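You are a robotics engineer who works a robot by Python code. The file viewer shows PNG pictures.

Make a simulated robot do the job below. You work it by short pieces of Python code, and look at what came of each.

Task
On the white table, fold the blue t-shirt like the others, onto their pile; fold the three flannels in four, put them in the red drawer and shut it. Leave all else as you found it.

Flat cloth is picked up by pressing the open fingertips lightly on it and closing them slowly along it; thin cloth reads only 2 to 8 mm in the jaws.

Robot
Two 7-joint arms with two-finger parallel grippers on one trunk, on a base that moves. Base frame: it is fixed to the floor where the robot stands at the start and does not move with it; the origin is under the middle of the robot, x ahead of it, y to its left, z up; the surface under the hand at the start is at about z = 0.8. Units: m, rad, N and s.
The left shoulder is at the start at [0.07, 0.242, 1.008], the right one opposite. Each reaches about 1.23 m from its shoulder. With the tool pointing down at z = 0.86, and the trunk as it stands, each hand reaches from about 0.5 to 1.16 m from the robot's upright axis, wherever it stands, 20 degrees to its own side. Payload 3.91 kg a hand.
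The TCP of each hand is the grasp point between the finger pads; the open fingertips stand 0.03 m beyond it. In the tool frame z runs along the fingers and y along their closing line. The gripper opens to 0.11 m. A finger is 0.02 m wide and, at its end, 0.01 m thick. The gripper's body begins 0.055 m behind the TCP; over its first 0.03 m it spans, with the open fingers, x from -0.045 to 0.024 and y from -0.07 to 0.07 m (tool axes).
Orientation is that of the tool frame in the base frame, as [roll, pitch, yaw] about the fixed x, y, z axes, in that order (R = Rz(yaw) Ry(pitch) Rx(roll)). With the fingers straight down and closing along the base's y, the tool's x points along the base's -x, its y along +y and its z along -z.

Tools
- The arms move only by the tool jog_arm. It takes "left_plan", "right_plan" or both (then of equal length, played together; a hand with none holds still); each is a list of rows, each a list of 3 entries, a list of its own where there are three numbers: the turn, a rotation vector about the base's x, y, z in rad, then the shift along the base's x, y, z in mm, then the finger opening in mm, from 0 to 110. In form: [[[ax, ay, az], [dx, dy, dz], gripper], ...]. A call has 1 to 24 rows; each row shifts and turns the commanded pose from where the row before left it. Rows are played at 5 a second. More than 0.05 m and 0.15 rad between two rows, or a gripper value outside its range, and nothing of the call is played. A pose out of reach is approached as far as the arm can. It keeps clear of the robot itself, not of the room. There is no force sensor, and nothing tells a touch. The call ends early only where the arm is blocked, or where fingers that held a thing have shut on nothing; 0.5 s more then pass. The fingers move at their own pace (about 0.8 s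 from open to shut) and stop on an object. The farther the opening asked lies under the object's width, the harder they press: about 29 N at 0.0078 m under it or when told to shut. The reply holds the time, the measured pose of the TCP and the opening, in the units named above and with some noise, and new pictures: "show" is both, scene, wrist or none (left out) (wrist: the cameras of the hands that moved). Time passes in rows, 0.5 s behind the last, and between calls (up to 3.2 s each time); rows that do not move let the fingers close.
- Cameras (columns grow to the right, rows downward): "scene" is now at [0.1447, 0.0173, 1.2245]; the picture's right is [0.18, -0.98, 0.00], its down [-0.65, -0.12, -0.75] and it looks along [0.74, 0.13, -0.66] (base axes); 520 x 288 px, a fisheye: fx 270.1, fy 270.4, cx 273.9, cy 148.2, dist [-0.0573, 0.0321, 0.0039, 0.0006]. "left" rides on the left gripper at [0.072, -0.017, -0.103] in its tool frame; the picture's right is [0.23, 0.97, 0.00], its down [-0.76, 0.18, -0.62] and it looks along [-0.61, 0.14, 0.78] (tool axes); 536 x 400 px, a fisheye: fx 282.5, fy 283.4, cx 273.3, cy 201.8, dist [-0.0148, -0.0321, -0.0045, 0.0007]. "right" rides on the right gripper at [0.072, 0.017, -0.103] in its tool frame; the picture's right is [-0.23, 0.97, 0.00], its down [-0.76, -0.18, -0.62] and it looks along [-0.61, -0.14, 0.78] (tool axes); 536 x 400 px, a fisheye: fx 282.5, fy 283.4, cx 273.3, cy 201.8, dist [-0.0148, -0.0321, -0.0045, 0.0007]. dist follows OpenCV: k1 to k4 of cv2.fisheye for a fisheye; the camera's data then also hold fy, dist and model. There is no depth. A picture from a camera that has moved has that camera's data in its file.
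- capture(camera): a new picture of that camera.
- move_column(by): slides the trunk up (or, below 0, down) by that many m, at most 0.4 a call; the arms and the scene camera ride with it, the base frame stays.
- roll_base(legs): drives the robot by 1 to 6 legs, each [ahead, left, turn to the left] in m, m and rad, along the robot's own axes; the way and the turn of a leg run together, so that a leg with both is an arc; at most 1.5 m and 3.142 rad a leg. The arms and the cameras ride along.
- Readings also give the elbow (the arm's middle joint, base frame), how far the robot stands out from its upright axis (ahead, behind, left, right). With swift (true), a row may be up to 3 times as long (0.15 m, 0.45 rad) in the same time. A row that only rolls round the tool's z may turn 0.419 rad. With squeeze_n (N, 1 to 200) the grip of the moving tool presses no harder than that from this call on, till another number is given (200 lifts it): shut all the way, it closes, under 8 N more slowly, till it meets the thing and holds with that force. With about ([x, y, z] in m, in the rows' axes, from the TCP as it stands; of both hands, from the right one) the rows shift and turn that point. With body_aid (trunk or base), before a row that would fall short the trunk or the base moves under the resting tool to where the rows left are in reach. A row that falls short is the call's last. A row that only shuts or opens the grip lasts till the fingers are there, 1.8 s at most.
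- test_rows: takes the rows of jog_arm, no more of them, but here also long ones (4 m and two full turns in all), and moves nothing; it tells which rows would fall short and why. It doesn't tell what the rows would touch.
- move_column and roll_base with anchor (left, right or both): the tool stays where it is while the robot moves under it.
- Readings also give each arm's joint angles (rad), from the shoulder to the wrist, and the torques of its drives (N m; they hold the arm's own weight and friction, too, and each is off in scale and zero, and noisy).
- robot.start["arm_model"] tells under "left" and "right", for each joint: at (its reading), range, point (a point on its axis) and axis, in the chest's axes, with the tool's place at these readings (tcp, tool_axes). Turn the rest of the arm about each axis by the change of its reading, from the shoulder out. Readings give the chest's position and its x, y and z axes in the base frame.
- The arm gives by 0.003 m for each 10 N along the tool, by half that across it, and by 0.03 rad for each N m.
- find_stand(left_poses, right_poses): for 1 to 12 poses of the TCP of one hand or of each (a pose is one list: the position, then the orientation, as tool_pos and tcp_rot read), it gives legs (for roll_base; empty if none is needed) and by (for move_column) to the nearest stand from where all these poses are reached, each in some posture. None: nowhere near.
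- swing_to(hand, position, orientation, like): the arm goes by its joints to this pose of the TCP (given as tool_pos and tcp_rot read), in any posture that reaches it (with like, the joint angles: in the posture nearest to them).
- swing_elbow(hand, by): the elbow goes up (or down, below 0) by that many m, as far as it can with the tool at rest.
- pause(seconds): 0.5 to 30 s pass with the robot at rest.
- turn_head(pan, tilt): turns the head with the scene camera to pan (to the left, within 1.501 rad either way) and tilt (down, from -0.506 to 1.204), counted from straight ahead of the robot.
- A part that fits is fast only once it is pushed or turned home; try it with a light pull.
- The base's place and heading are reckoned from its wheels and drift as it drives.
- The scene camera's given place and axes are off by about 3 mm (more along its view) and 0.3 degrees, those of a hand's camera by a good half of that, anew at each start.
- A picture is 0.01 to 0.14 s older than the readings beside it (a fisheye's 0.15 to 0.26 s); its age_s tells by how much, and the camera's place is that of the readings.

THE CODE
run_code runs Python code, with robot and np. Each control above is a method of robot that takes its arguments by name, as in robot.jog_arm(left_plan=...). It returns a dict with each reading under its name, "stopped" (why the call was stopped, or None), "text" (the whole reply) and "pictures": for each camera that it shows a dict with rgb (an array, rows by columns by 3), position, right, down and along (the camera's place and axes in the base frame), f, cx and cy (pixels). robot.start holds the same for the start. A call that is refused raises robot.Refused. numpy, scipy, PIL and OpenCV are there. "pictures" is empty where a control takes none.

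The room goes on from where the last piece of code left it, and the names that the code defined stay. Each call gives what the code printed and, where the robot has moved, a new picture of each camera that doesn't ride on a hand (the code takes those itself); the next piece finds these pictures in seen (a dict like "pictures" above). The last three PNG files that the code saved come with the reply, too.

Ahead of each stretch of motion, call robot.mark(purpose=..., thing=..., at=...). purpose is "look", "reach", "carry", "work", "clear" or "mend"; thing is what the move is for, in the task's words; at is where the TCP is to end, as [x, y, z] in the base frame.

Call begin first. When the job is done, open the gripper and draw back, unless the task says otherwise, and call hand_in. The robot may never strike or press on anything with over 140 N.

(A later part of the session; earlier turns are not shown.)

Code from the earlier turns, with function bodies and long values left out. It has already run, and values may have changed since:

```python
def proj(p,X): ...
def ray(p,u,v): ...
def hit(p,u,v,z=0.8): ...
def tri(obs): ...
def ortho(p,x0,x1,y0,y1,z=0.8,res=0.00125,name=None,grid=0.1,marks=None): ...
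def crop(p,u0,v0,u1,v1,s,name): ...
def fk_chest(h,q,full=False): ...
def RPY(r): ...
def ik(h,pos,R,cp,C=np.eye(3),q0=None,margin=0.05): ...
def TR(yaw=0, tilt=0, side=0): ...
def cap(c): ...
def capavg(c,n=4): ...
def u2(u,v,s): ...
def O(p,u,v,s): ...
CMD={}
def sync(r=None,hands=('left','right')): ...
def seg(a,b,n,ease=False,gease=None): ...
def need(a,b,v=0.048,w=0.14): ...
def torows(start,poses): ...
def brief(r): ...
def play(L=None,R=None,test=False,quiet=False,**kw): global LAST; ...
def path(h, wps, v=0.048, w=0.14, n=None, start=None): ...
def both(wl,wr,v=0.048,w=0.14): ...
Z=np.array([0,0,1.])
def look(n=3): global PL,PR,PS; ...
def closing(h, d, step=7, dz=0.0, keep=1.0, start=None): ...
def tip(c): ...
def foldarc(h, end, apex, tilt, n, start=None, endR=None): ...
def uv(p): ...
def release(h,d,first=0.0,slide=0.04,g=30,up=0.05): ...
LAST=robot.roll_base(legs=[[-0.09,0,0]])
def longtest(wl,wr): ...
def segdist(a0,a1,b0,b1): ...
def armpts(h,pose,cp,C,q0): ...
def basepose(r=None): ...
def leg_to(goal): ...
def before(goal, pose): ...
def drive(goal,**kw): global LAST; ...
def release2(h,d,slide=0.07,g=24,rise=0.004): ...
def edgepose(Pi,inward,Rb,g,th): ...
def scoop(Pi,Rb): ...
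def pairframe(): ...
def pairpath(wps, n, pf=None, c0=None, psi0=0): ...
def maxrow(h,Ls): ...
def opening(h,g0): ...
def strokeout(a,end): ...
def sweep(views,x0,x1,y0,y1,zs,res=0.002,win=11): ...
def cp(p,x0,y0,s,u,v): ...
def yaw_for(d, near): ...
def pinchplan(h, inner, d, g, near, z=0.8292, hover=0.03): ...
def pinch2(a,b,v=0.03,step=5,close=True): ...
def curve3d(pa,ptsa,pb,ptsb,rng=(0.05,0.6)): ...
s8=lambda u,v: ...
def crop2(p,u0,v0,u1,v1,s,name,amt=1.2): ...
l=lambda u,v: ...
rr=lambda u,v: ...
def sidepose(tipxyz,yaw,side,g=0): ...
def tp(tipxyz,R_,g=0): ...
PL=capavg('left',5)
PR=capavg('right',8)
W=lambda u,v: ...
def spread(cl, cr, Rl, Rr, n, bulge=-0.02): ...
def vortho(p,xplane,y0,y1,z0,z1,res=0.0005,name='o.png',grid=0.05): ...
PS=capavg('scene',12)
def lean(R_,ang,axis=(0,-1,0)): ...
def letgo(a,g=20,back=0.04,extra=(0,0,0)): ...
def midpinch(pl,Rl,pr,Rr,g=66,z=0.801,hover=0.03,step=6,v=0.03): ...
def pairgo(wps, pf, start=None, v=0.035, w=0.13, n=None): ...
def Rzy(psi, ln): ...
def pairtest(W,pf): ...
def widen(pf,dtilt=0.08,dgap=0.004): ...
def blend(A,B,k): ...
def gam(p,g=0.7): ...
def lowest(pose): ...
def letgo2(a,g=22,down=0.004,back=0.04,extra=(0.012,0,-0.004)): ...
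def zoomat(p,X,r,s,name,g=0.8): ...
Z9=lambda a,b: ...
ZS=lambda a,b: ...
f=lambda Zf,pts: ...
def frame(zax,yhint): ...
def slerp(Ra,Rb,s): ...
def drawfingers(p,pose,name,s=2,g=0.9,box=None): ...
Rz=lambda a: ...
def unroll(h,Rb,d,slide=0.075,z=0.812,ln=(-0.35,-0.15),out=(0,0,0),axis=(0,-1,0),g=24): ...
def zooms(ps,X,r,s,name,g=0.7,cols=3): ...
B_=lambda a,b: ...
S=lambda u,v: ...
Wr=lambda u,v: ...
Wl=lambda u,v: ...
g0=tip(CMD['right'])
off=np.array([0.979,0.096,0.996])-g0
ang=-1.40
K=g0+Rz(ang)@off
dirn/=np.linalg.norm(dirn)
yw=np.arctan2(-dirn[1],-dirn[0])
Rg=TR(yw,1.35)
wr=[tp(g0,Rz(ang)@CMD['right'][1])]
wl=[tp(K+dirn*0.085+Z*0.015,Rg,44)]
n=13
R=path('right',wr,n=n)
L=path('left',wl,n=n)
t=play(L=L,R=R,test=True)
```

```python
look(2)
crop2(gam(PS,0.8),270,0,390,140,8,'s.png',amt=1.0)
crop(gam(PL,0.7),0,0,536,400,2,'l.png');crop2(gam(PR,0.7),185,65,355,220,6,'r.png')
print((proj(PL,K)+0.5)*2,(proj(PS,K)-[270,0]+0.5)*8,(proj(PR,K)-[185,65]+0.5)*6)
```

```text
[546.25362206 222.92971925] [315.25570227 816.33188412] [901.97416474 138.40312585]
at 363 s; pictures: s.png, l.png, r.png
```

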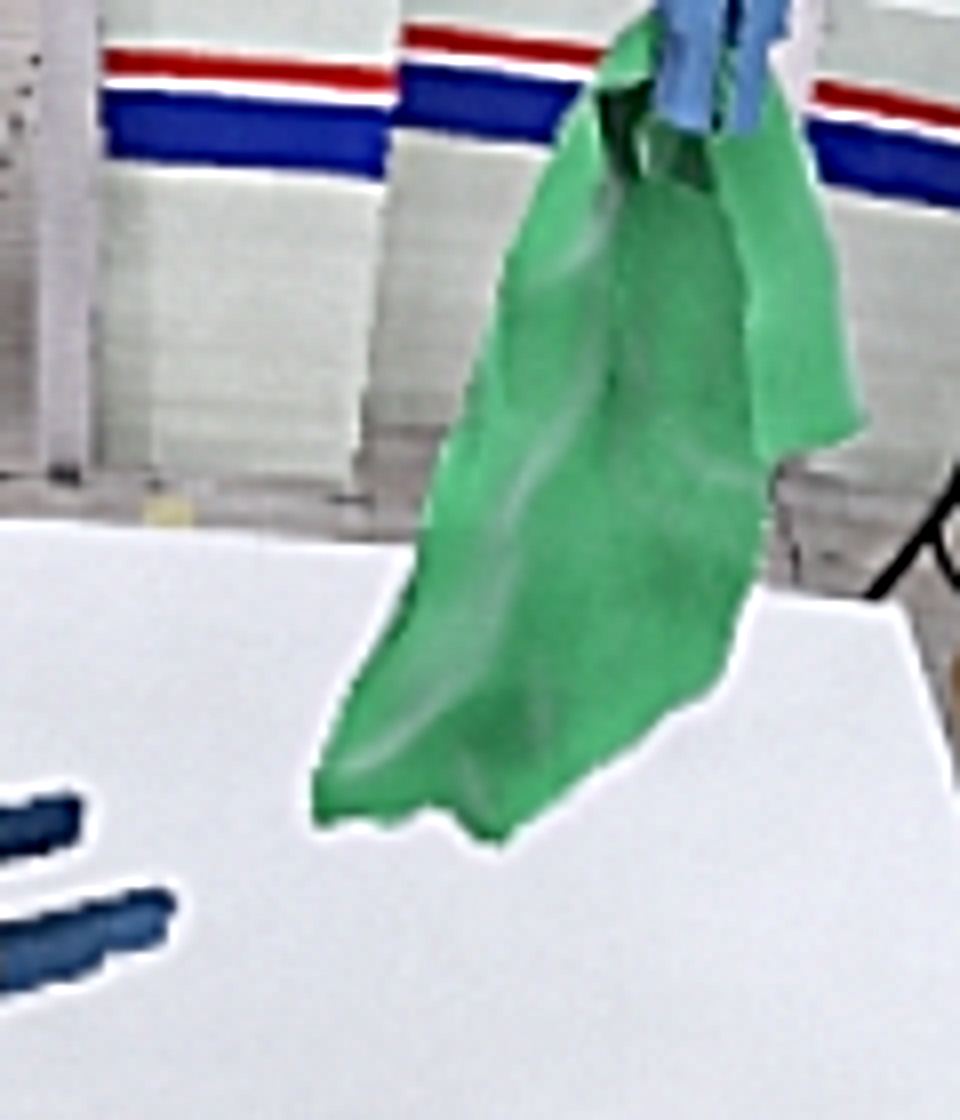

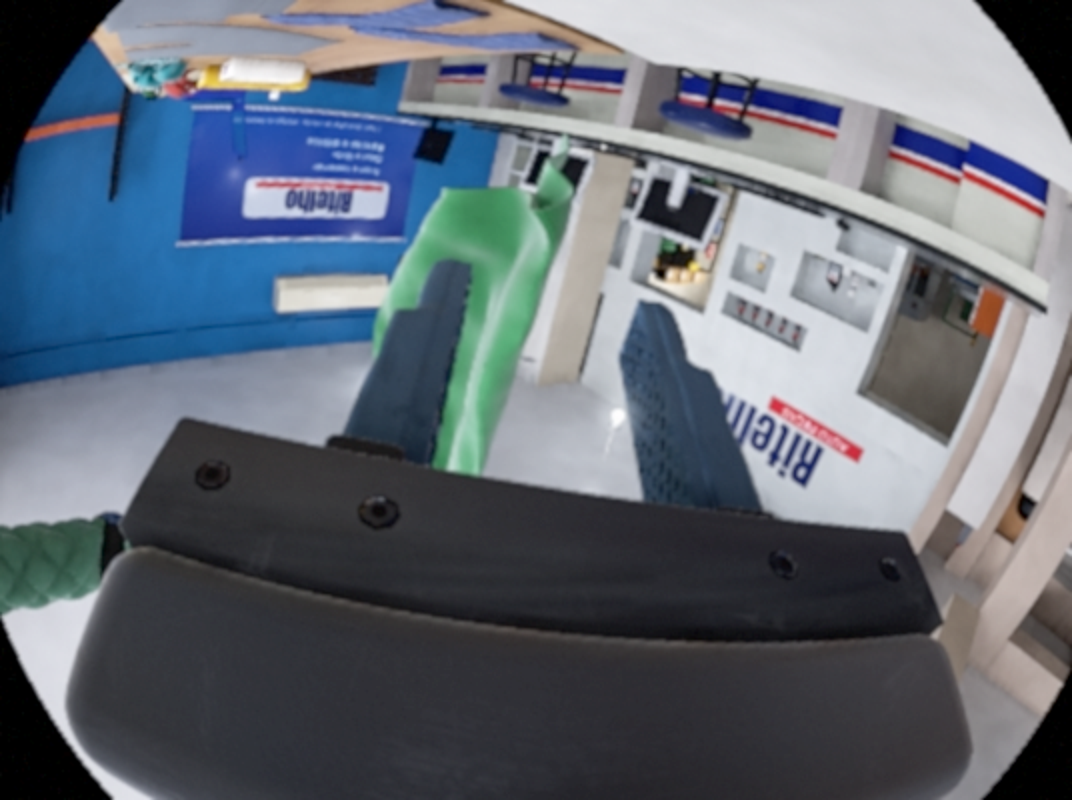

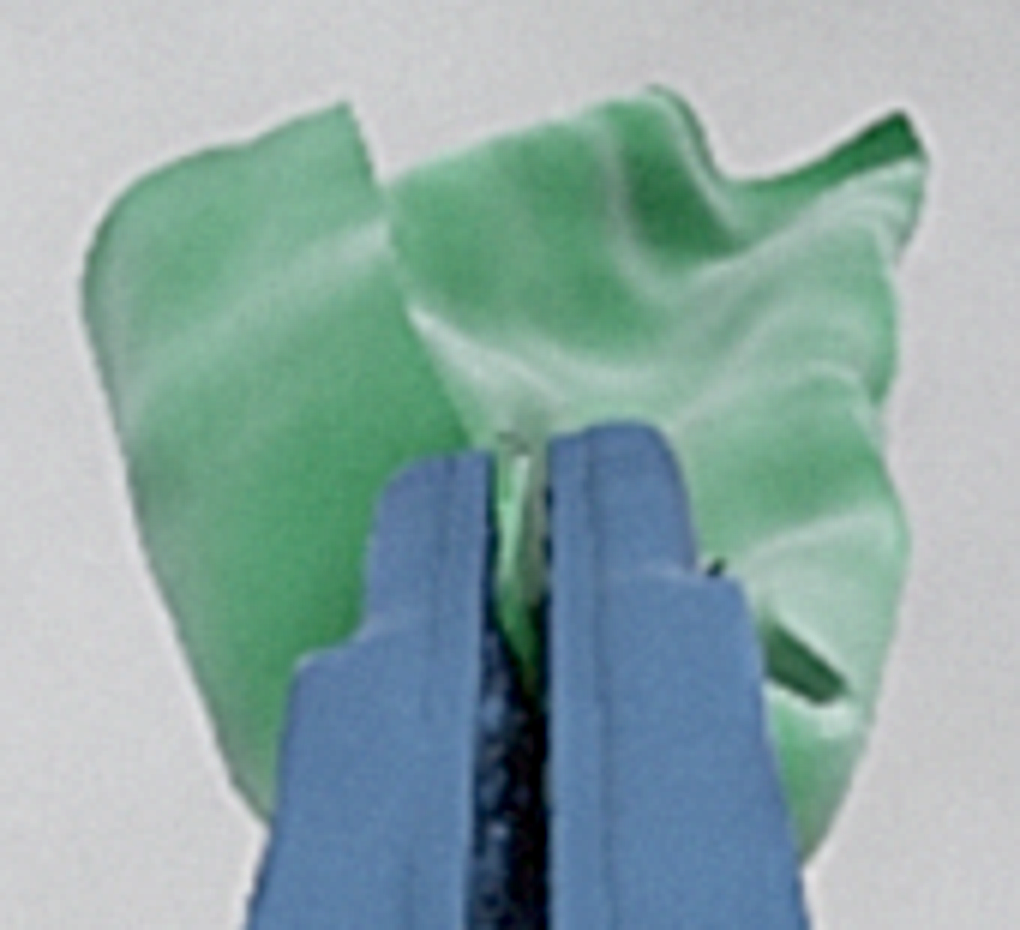

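```python
PL=capavg('left',8)
crop2(gam(PL,0.7),205,55,305,155,10,'l.png')
Kp=g0+Rz(ang)@(np.array([1.063,0.144,0.956])-g0); print(Kp,(proj(PL,Kp)-[205,55]+0.5)*10)
```

```text
[1.13343318 0.07962122 0.956     ] [783.22509496 134.71460936]
at 363 s; pictures: l.png
```

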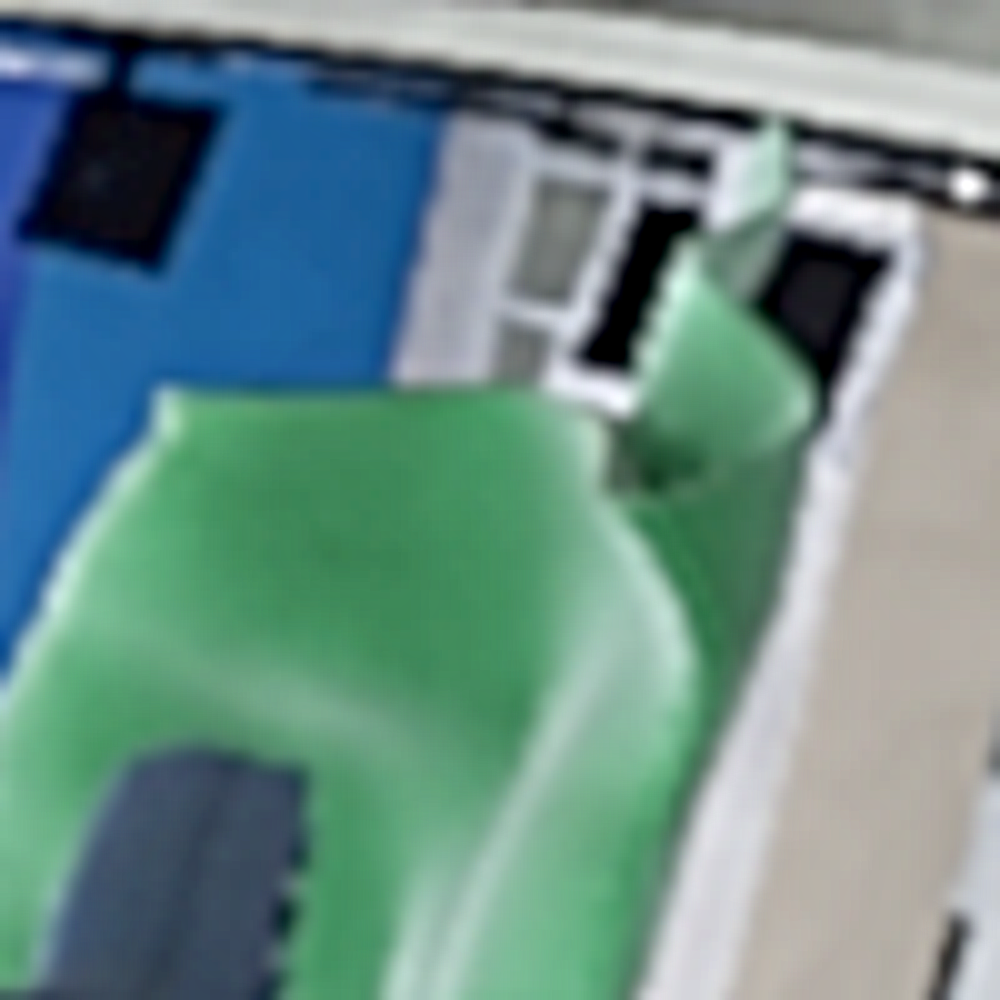

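```python
ang2=2.05
K=g0+Rz(ang2)@(Kp-g0); dirn=Rz(ang2)@np.array([0.65,-0.76,0]); print(K,dirn)
yw=np.arctan2(-dirn[1],-dirn[0]); Rg=TR(yw,1.25)
wr=[tp(g0,Rz(ang2)@CMD['right'][1])]
wl=[tp([1.03,0.235,0.995],slerp(CMD['left'][1],Rg,0.6),44),tp(K+dirn*0.095+Z*0.03,Rg,44)]
n=17
R=path('right',wr,n=n);L=path('left',wl,n=n)
print(maxrow('left',L),maxrow('right',R)); t=play(L=L,R=R,test=True)
if 'every row' in t['text']:
    robot.mark(purpose='reach',thing='green flannel',at=L[-1][0].tolist())
    r=play(L=L,R=R)
```

```text
[1.01760446 0.13072576 0.956     ] [0.37469815 0.92720079 0.        ]
(np.float64(6.1), np.float64(0.065)) (np.float64(0.3), np.float64(0.134))
every row is in reach
left [1.0648, 0.2454, 0.9931] err mm [ 0.9  0.2 -2.4] rad [0.001 0.003 0.004] grip 0.0432 q [1.824, 0.585, -2.442, 1.742, 0.344, 0.866, 0.855] tau [44.14, -1.12, 15.34, -0.48, 1.18, 0.33, 0.03] elb [0.903, 0.715, 1.397]
right [1.0571, 0.0708, 1.3098] err mm [-1.1 -1.6 -0.1] rad [-0.005  0.001  0.   ] grip 0.0036 q [2.032, 0.688, -1.749, 1.936, 1.847, -1.611, -1.044] tau [49.78, -5.56, 17.7, -3.15, 0.04, -0.3, -0.34] elb [0.807, -0.3611, 1.499]
t 368.3 stopped None chest [0.3727, 0.2123, 1.3073]
at 368 s; pictures: scene
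```

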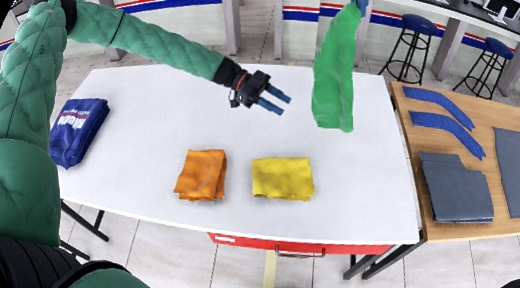

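```python
look(2)
crop2(gam(PS,0.8),270,0,390,150,7,'s.png',amt=1.0)
crop(gam(PL,0.7),0,0,536,400,2,'l.png');crop2(gam(PR,0.7),185,65,355,220,6,'r.png')
print((proj(PL,K)+0.5)*2,(proj(PS,K)-[270,0]+0.5)*7,(proj(PR,K)-[185,65]+0.5)*6)
```

```text
[544.70346116 207.15272813] [326.76229863 882.74288892] [600.6126322  335.50381731]
at 369 s; pictures: s.png, l.png, r.png
```

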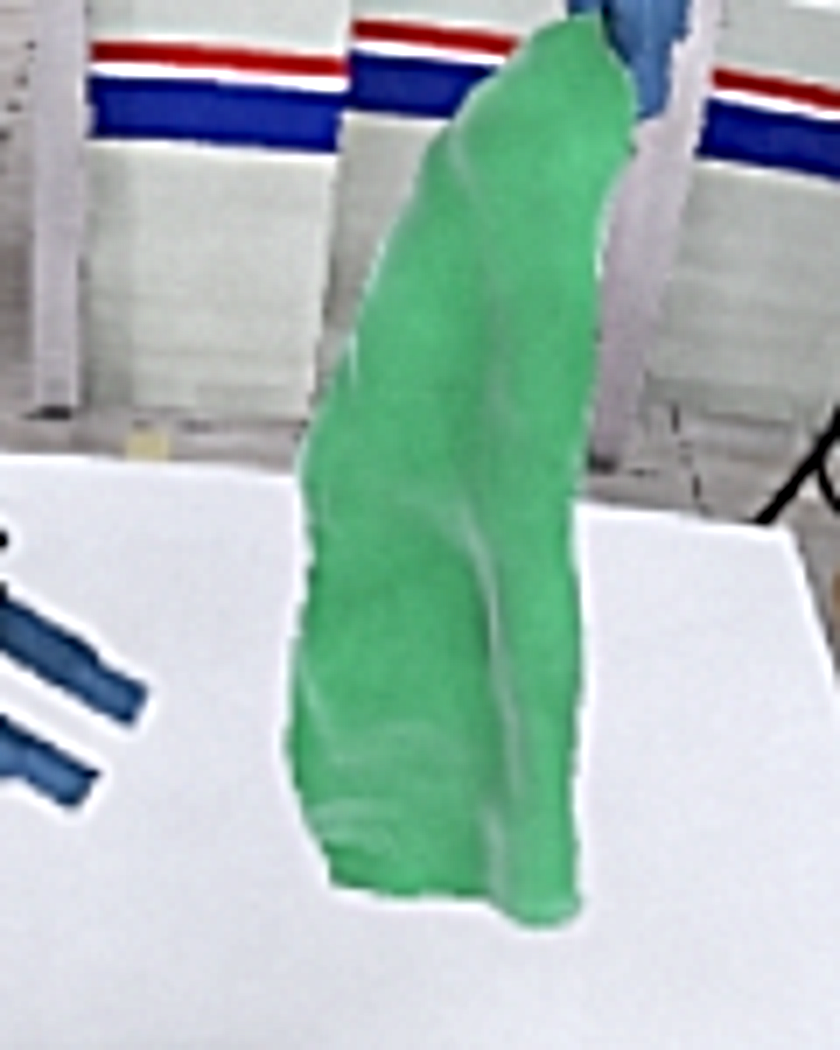

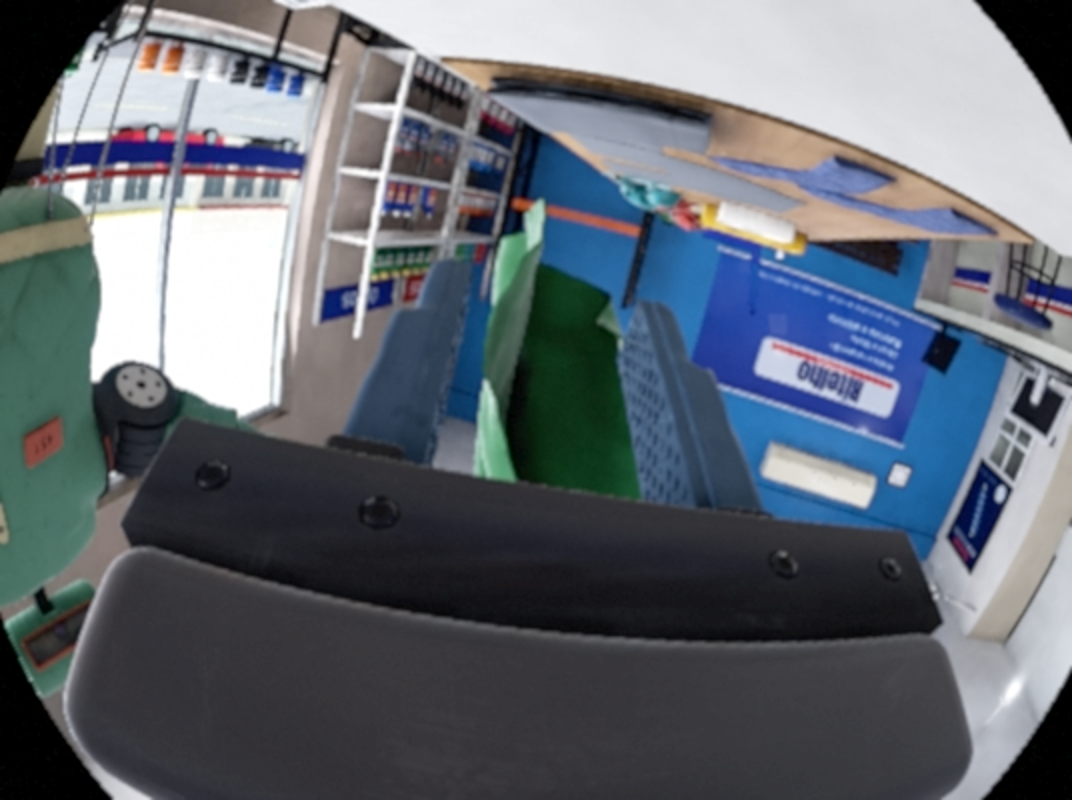

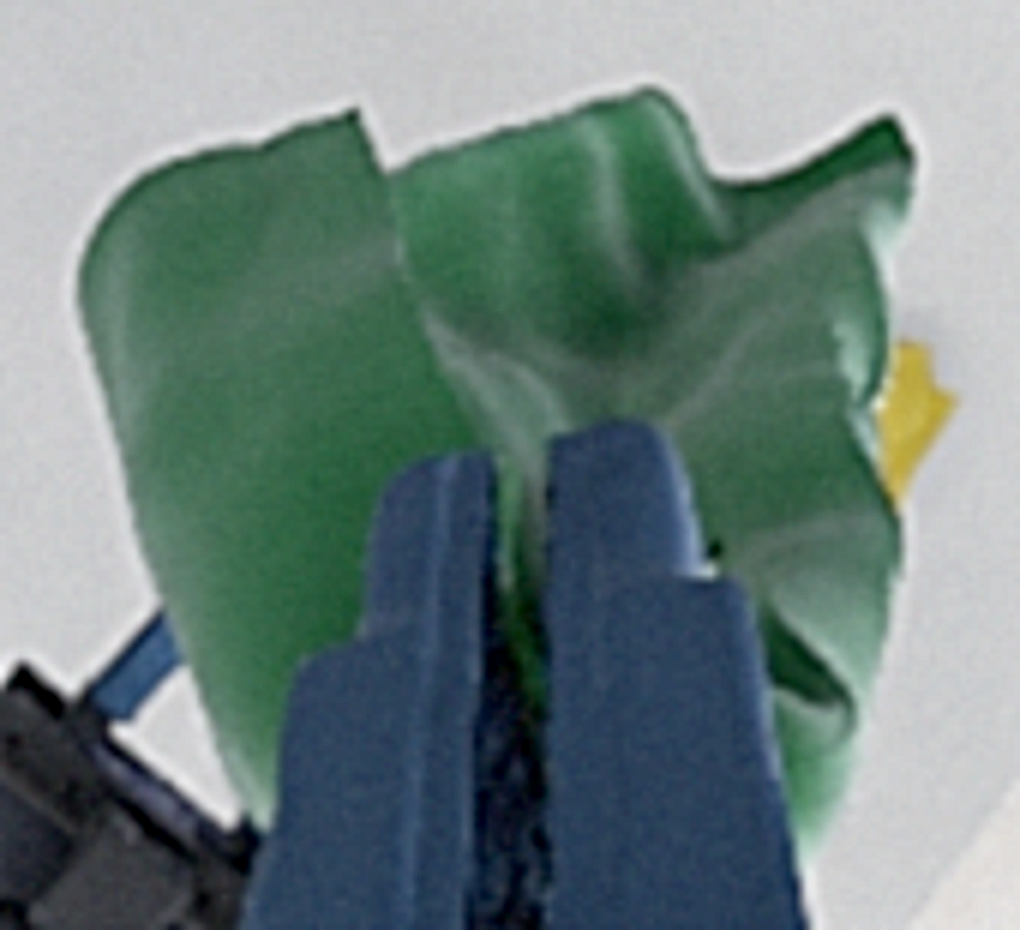

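```python
S=lambda u,v:cp(PS,270,0,7,u,v)
K,e=tri([S(331,886),O(PL,541,200,2)]); print(K.round(4),e)
print('side'); curve3d(PL,[u2(*q_,2) for q_ in [(541,200),(543,230),(537,270),(528,320),(512,380),(505,420)]],PS,f(S,[(331,886),(322,850),(305,820),(288,760),(295,680),(305,600),(303,470)]),rng=(0.12,0.4))
print('bottom'); curve3d(PL,[u2(*q_,2) for q_ in [(541,200),(527,212),(524,230),(500,237)]],PS,f(S,[(331,886),(400,895),(485,900),(510,922),(560,925),(582,905)]),rng=(0.12,0.4))
crop2(gam(PL,0.7),225,85,325,245,6,'l.png')
```

```text
[1.0159 0.129  0.9542] [array([-0.1,  0.4]), array([0.8, 1.1])]
side
[1.015 0.129 0.953] 0.81
[1.02  0.132 0.966] 0.02
[1.024 0.141 0.982] 0.03
[1.027 0.148 1.002] 0.04
[1.027 0.152 1.027] 0.04
[1.028 0.153 1.045] 0.15
bottom
[1.015 0.129 0.953] 0.81
[1.01 0.13 0.96] 0.49
[1.001 0.102 0.969] 0.03
[0.999 0.126 0.974] 0.03
at 369 s; pictures: l.png
```

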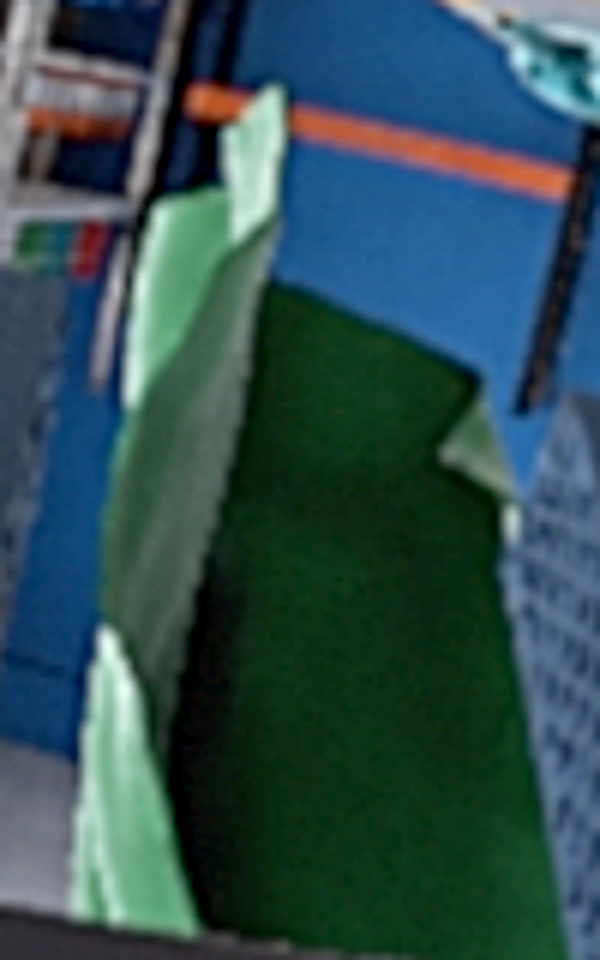

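```python
print(CMD)
print(K, dirn)
look(3)
```

```text
{'left': [array([1.06386773, 0.24520549, 0.99545967]), array([[ 0.1181448 ,  0.92715443, -0.355565  ],
       [ 0.29235252, -0.37467942, -0.87985529],
       [-0.94898462, -0.        , -0.31532236]]), 44.0], 'right': [array([1.05818747, 0.07238427, 1.30985012]), array([[ 0.60216299, -0.7960838 ,  0.06041783],
       [-0.7921067 , -0.60518641, -0.07947577],
       [ 0.09983342, -0.        , -0.99500417]]), 0.0]}
[1.01585438 0.12898208 0.9542375 ] [0.37469815 0.92720079 0.        ]
at 369 s; pictures: l.png, r.png, s.png
```

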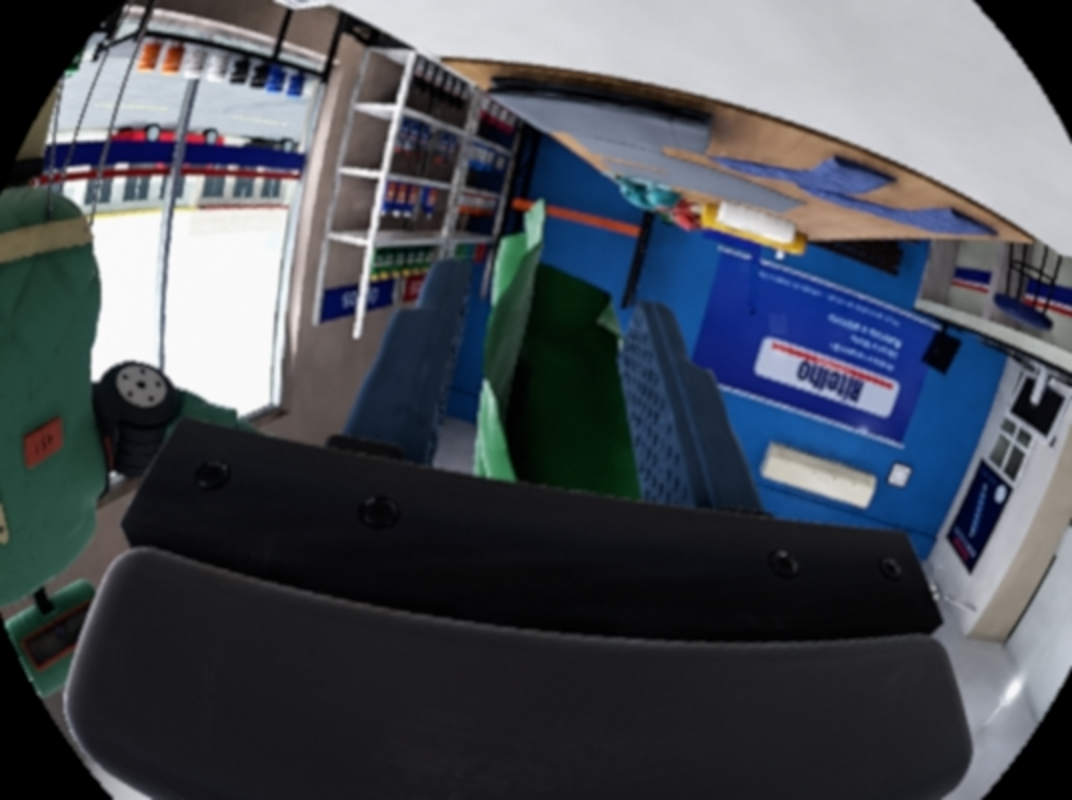

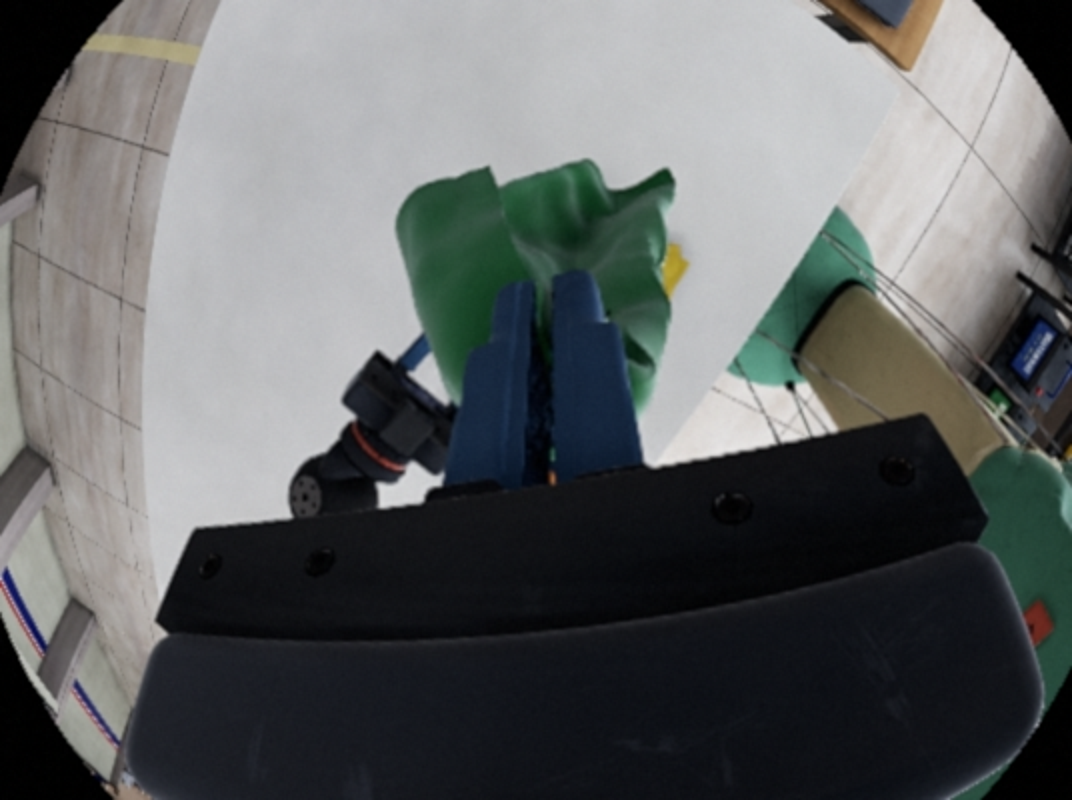

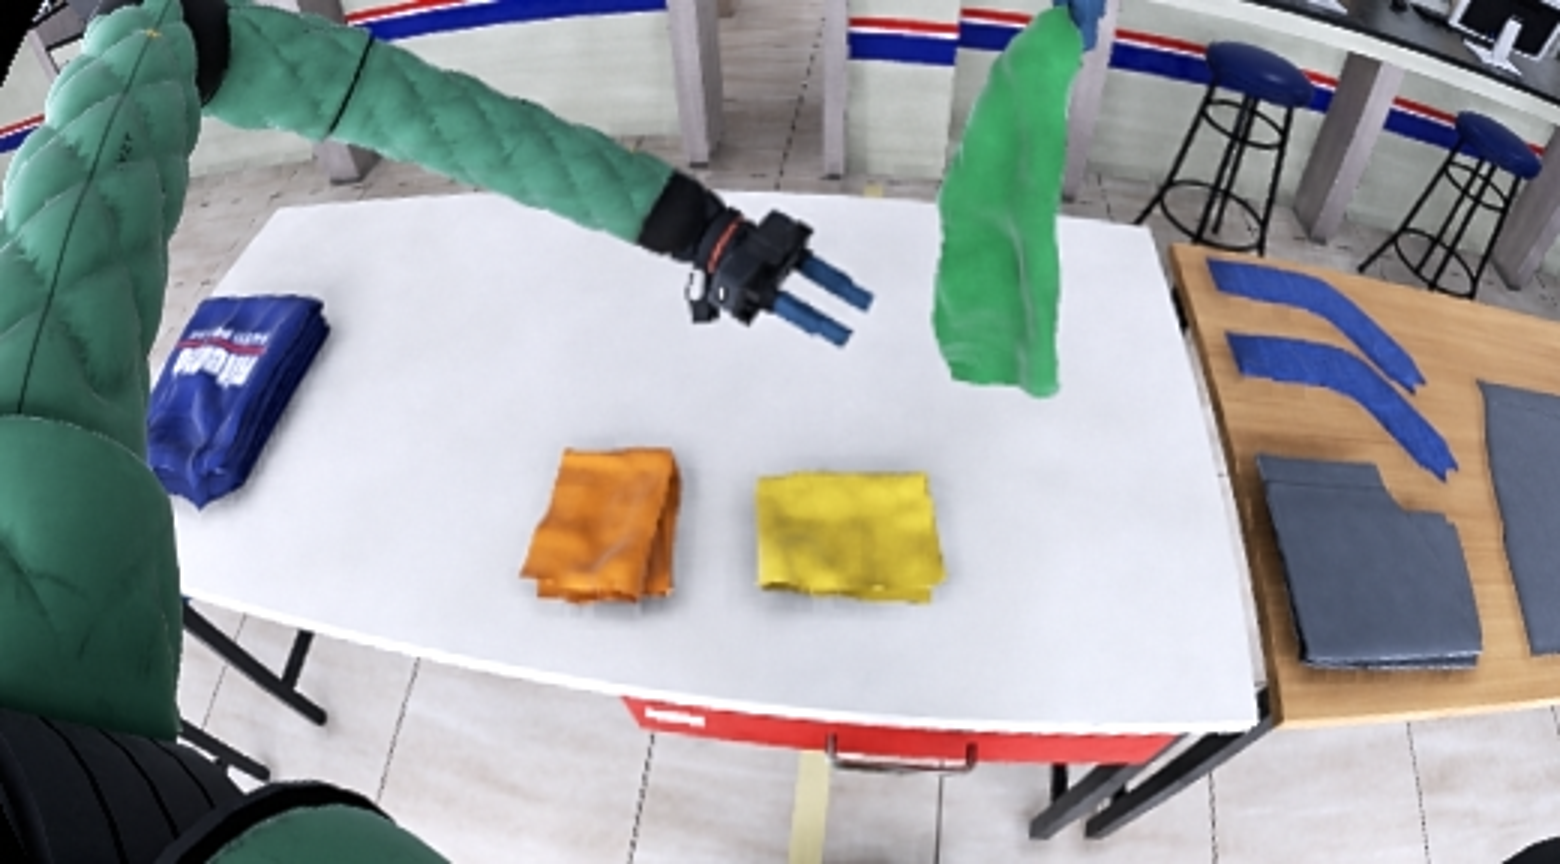

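```python
yawK=np.arctan2(-dirn[1],-dirn[0]); print(yawK)
Rk=TR(-1.98,1.42)
goal=tp([1.009,0.112,0.971],Rk,30)
drawfingers(PL,goal,'a.png',s=4,g=0.8,box=(180,60,380,260))
drawfingers(PS,goal,'b.png',s=8,g=0.8,box=(270,60,390,160))
for P in (PL,PS): print(proj(P,K))
L=path('left',[tp([1.009+0.02,0.112+0.047,0.976],Rk,32),goal],v=0.03)
print(len(L),maxrow('left',L),lowest(goal))
longtest([goal,tp([1.02,0.14,1.05],TR(-1.9,1.1)),tp([1.03,0.17,1.15],TR(-1.8,0.7)),tp([1.04,0.2,1.28],TR(-1.6,0.3)),tp([1.04,0.2,1.28],TR(-1.57,0.1))],None)
```

```text
-1.9548473065302108
[271.0190482  100.85101492]
[316.74248176 126.52108009]
5 (np.float64(25.8), np.float64(0.066)) (np.float64(0.96), np.float64(0.9611))
every row is in reach
at 369 s; pictures: scene, a.png, b.png
```

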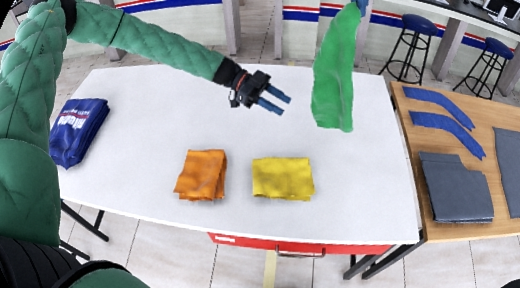

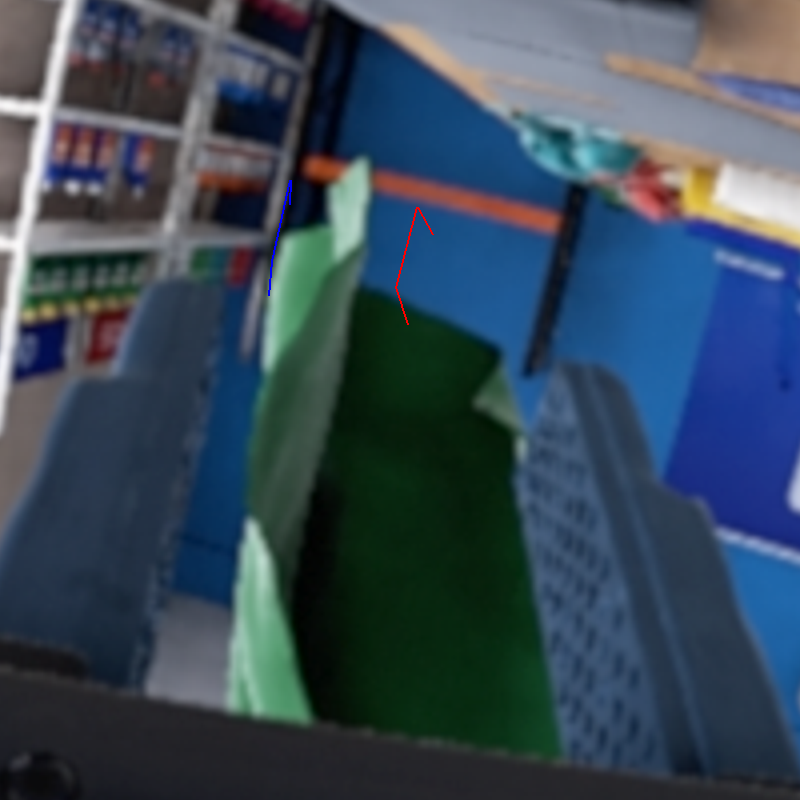

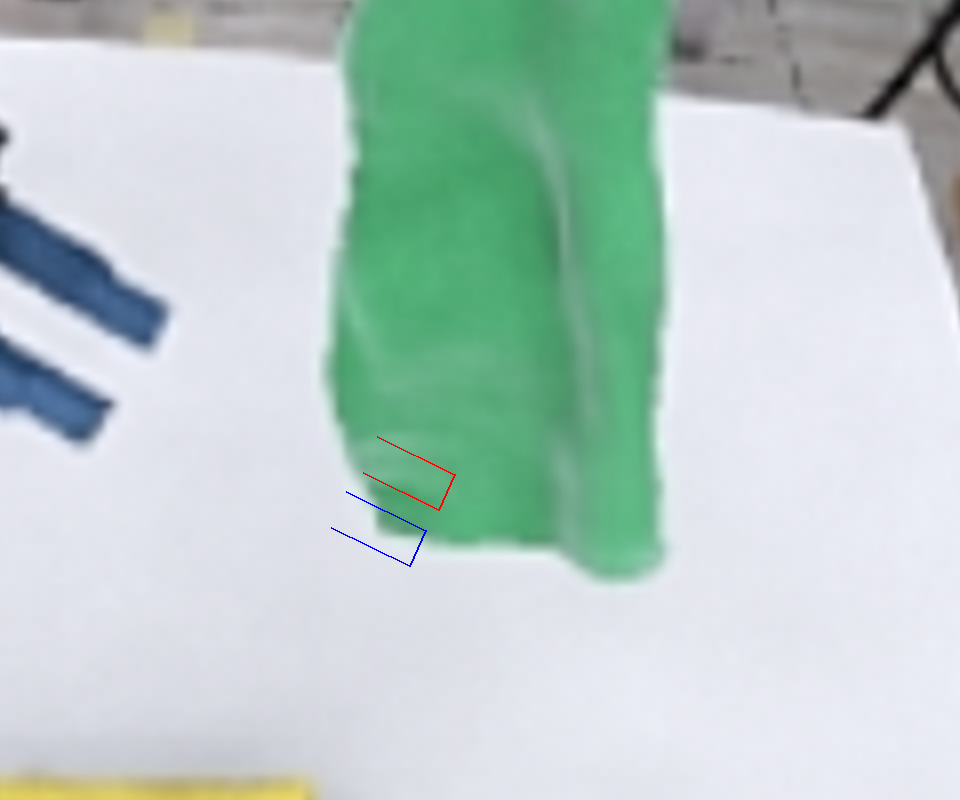

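```python
robot.mark(purpose='reach',thing='corner of the green flannel',at=list(map(float,goal[0])))
play(L=L)
look(2)
zoomat(PL,tip(CMD['left']),110,4,'l.png'); zoomat(PS,tip(CMD['left']),50,8,'s.png')
```

```text
left [1.0209, 0.1392, 0.974] err mm [ 0.1 -0.  -1.5] rad [-0.001 -0.    -0.002] grip 0.0292 q [1.564, 0.562, -2.149, 1.744, 0.269, 0.789, 0.899] tau [45.01, 2.04, 16.7, 2.69, 1.08, 0.37, 0.01] elb [0.92, 0.697, 1.284]
right [1.0575, 0.0707, 1.3102] err mm [-0.7 -1.7  0.3] rad [-0.005  0.001  0.   ] grip 0.0036 q [2.04, 0.686, -1.758, 1.932, 1.852, -1.606, -1.047] tau [47.68, -6.27, 15.98, -3.03, 0.03, -0.36, -0.14] elb [0.806, -0.36, 1.501]
t 371.0 stopped None chest [0.3725, 0.212, 1.3064]
l.png 162 48 4
s.png 273 74 8
at 371 s; pictures: scene, r.png, l.png, s.png
```

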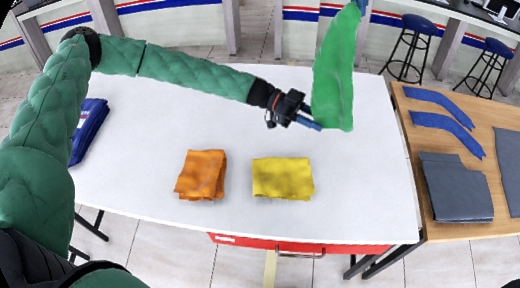

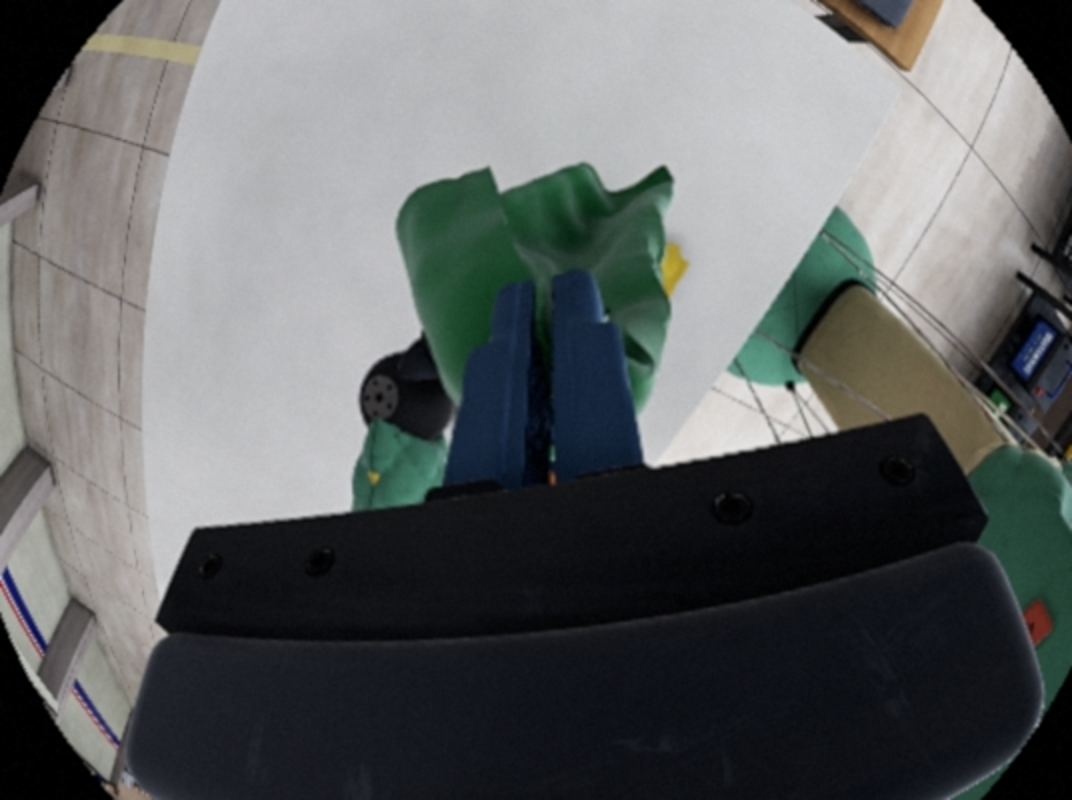

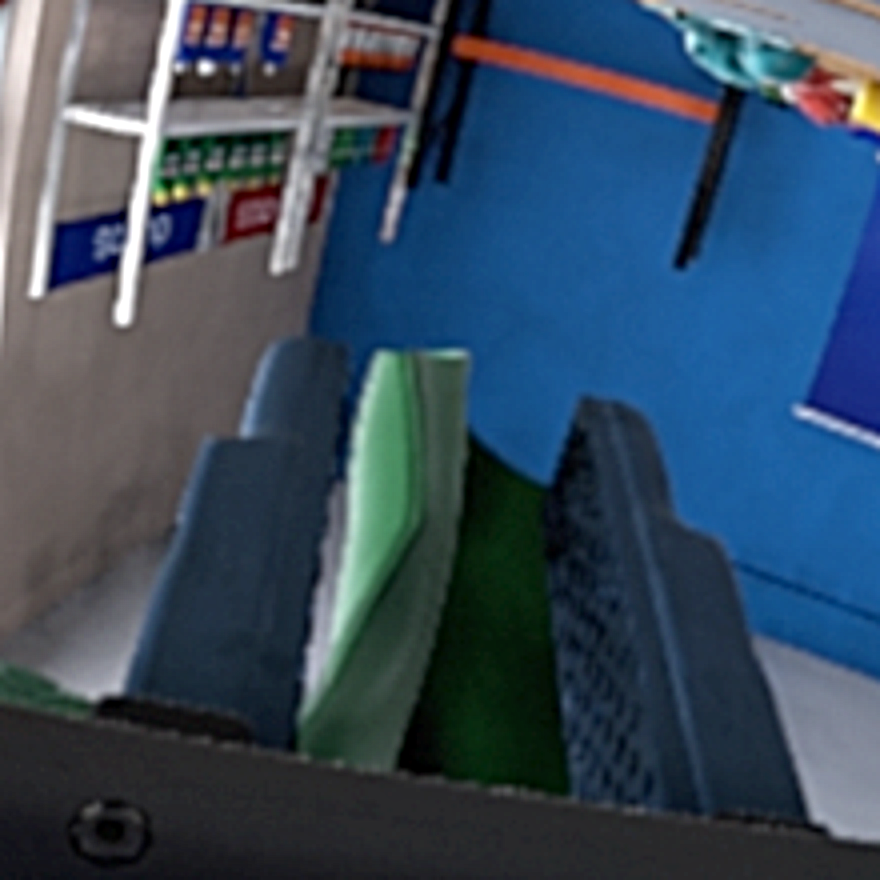

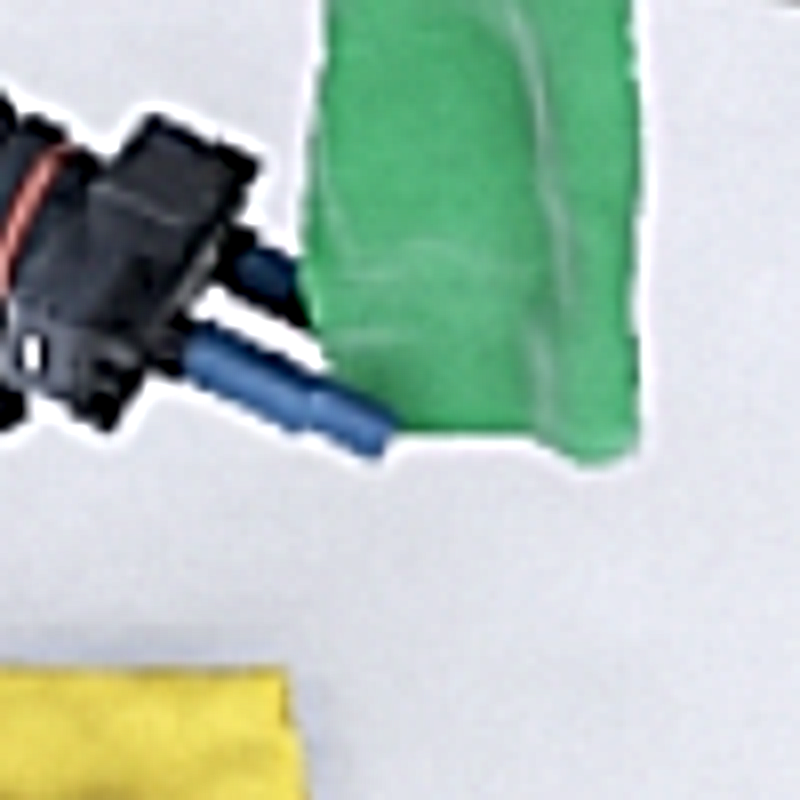

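```python
a=CMD['left']
Lc=[[a[0]+a[1][:,2]*0.0005*(i+1),a[1],g] for i,g in enumerate([20,12,0,0,0])]
robot.mark(purpose='reach',thing='corner of the green flannel',at=list(map(float,a[0])))
play(L=Lc)
L,R=spread([1.04,0.215,1.21],[1.05,-0.035,1.21],TR(-1.68,0.6),TR(1.9,0.4),11)
print(maxrow('left',L),maxrow('right',R))
t=play(L,R,test=True)
if 'every row' in t['text'] and LAST['left_gripper_width']>0.0012:
    robot.mark(purpose='work',thing='green flannel: open it out',at=list(map(float,L[-1][0])))
    play(L,R)
```

```text
left [1.0196, 0.137, 0.9738] err mm [-0.2  0.1 -1.3] rad [0.002 0.002 0.001] grip 0.0018 q [1.562, 0.56, -2.147, 1.747, 0.272, 0.782, 0.899] tau [44.76, 2.1, 16.94, 2.6, 1.15, 0.29, 0.06] elb [0.92, 0.697, 1.283]
right [1.0576, 0.0703, 1.3101] err mm [-0.6 -2.1  0.2] rad [-0.005  0.001  0.   ] grip 0.0036 q [2.04, 0.686, -1.758, 1.932, 1.852, -1.606, -1.047] tau [47.51, -6.7, 17.23, -4.12, -0.03, -0.28, -0.15] elb [0.806, -0.36, 1.501]
t 373.9 stopped None chest [0.3725, 0.2117, 1.3064]
(np.float64(29.6), np.float64(0.091)) (np.float64(17.4), np.float64(0.062))
every row is in reach
left [1.0419, 0.2308, 1.2328] err mm [ 0.1 -1.  -2. ] rad [ 0.001 -0.001  0.003] grip 0.0018 q [2.339, 0.595, -2.36, 2.014, -0.538, 0.648, 2.176] tau [36.94, -6.41, 14.62, -6.18, 1.0, -0.56, 0.13] elb [0.798, 0.722, 1.611]
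right [1.053, -0.0473, 1.2376] err mm [-0.8 -1.2 -0. ] rad [0.    0.002 0.005] grip 0.0036 q [1.869, 0.995, -1.73, 1.918, 2.093, -1.393, -1.052] tau [43.1, -7.38, 18.78, -0.62, 0.48, -0.09, -0.24] elb [0.718, -0.476, 1.398]
t 377.4 stopped None chest [0.371, 0.2105, 1.3072]
at 378 s; pictures: scene
```

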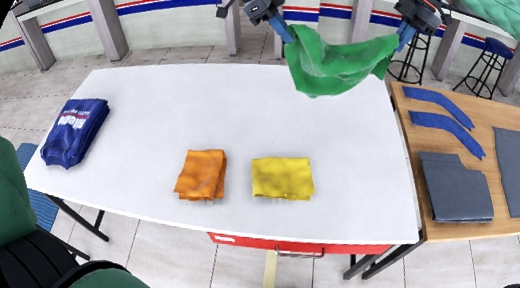

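```python
look(3)
vortho(PS,1.045,-0.2,0.4,0.8,1.3,res=0.0006,name='s.png')
```

```text
at 378 s; pictures: l.png, r.png, s.png
```

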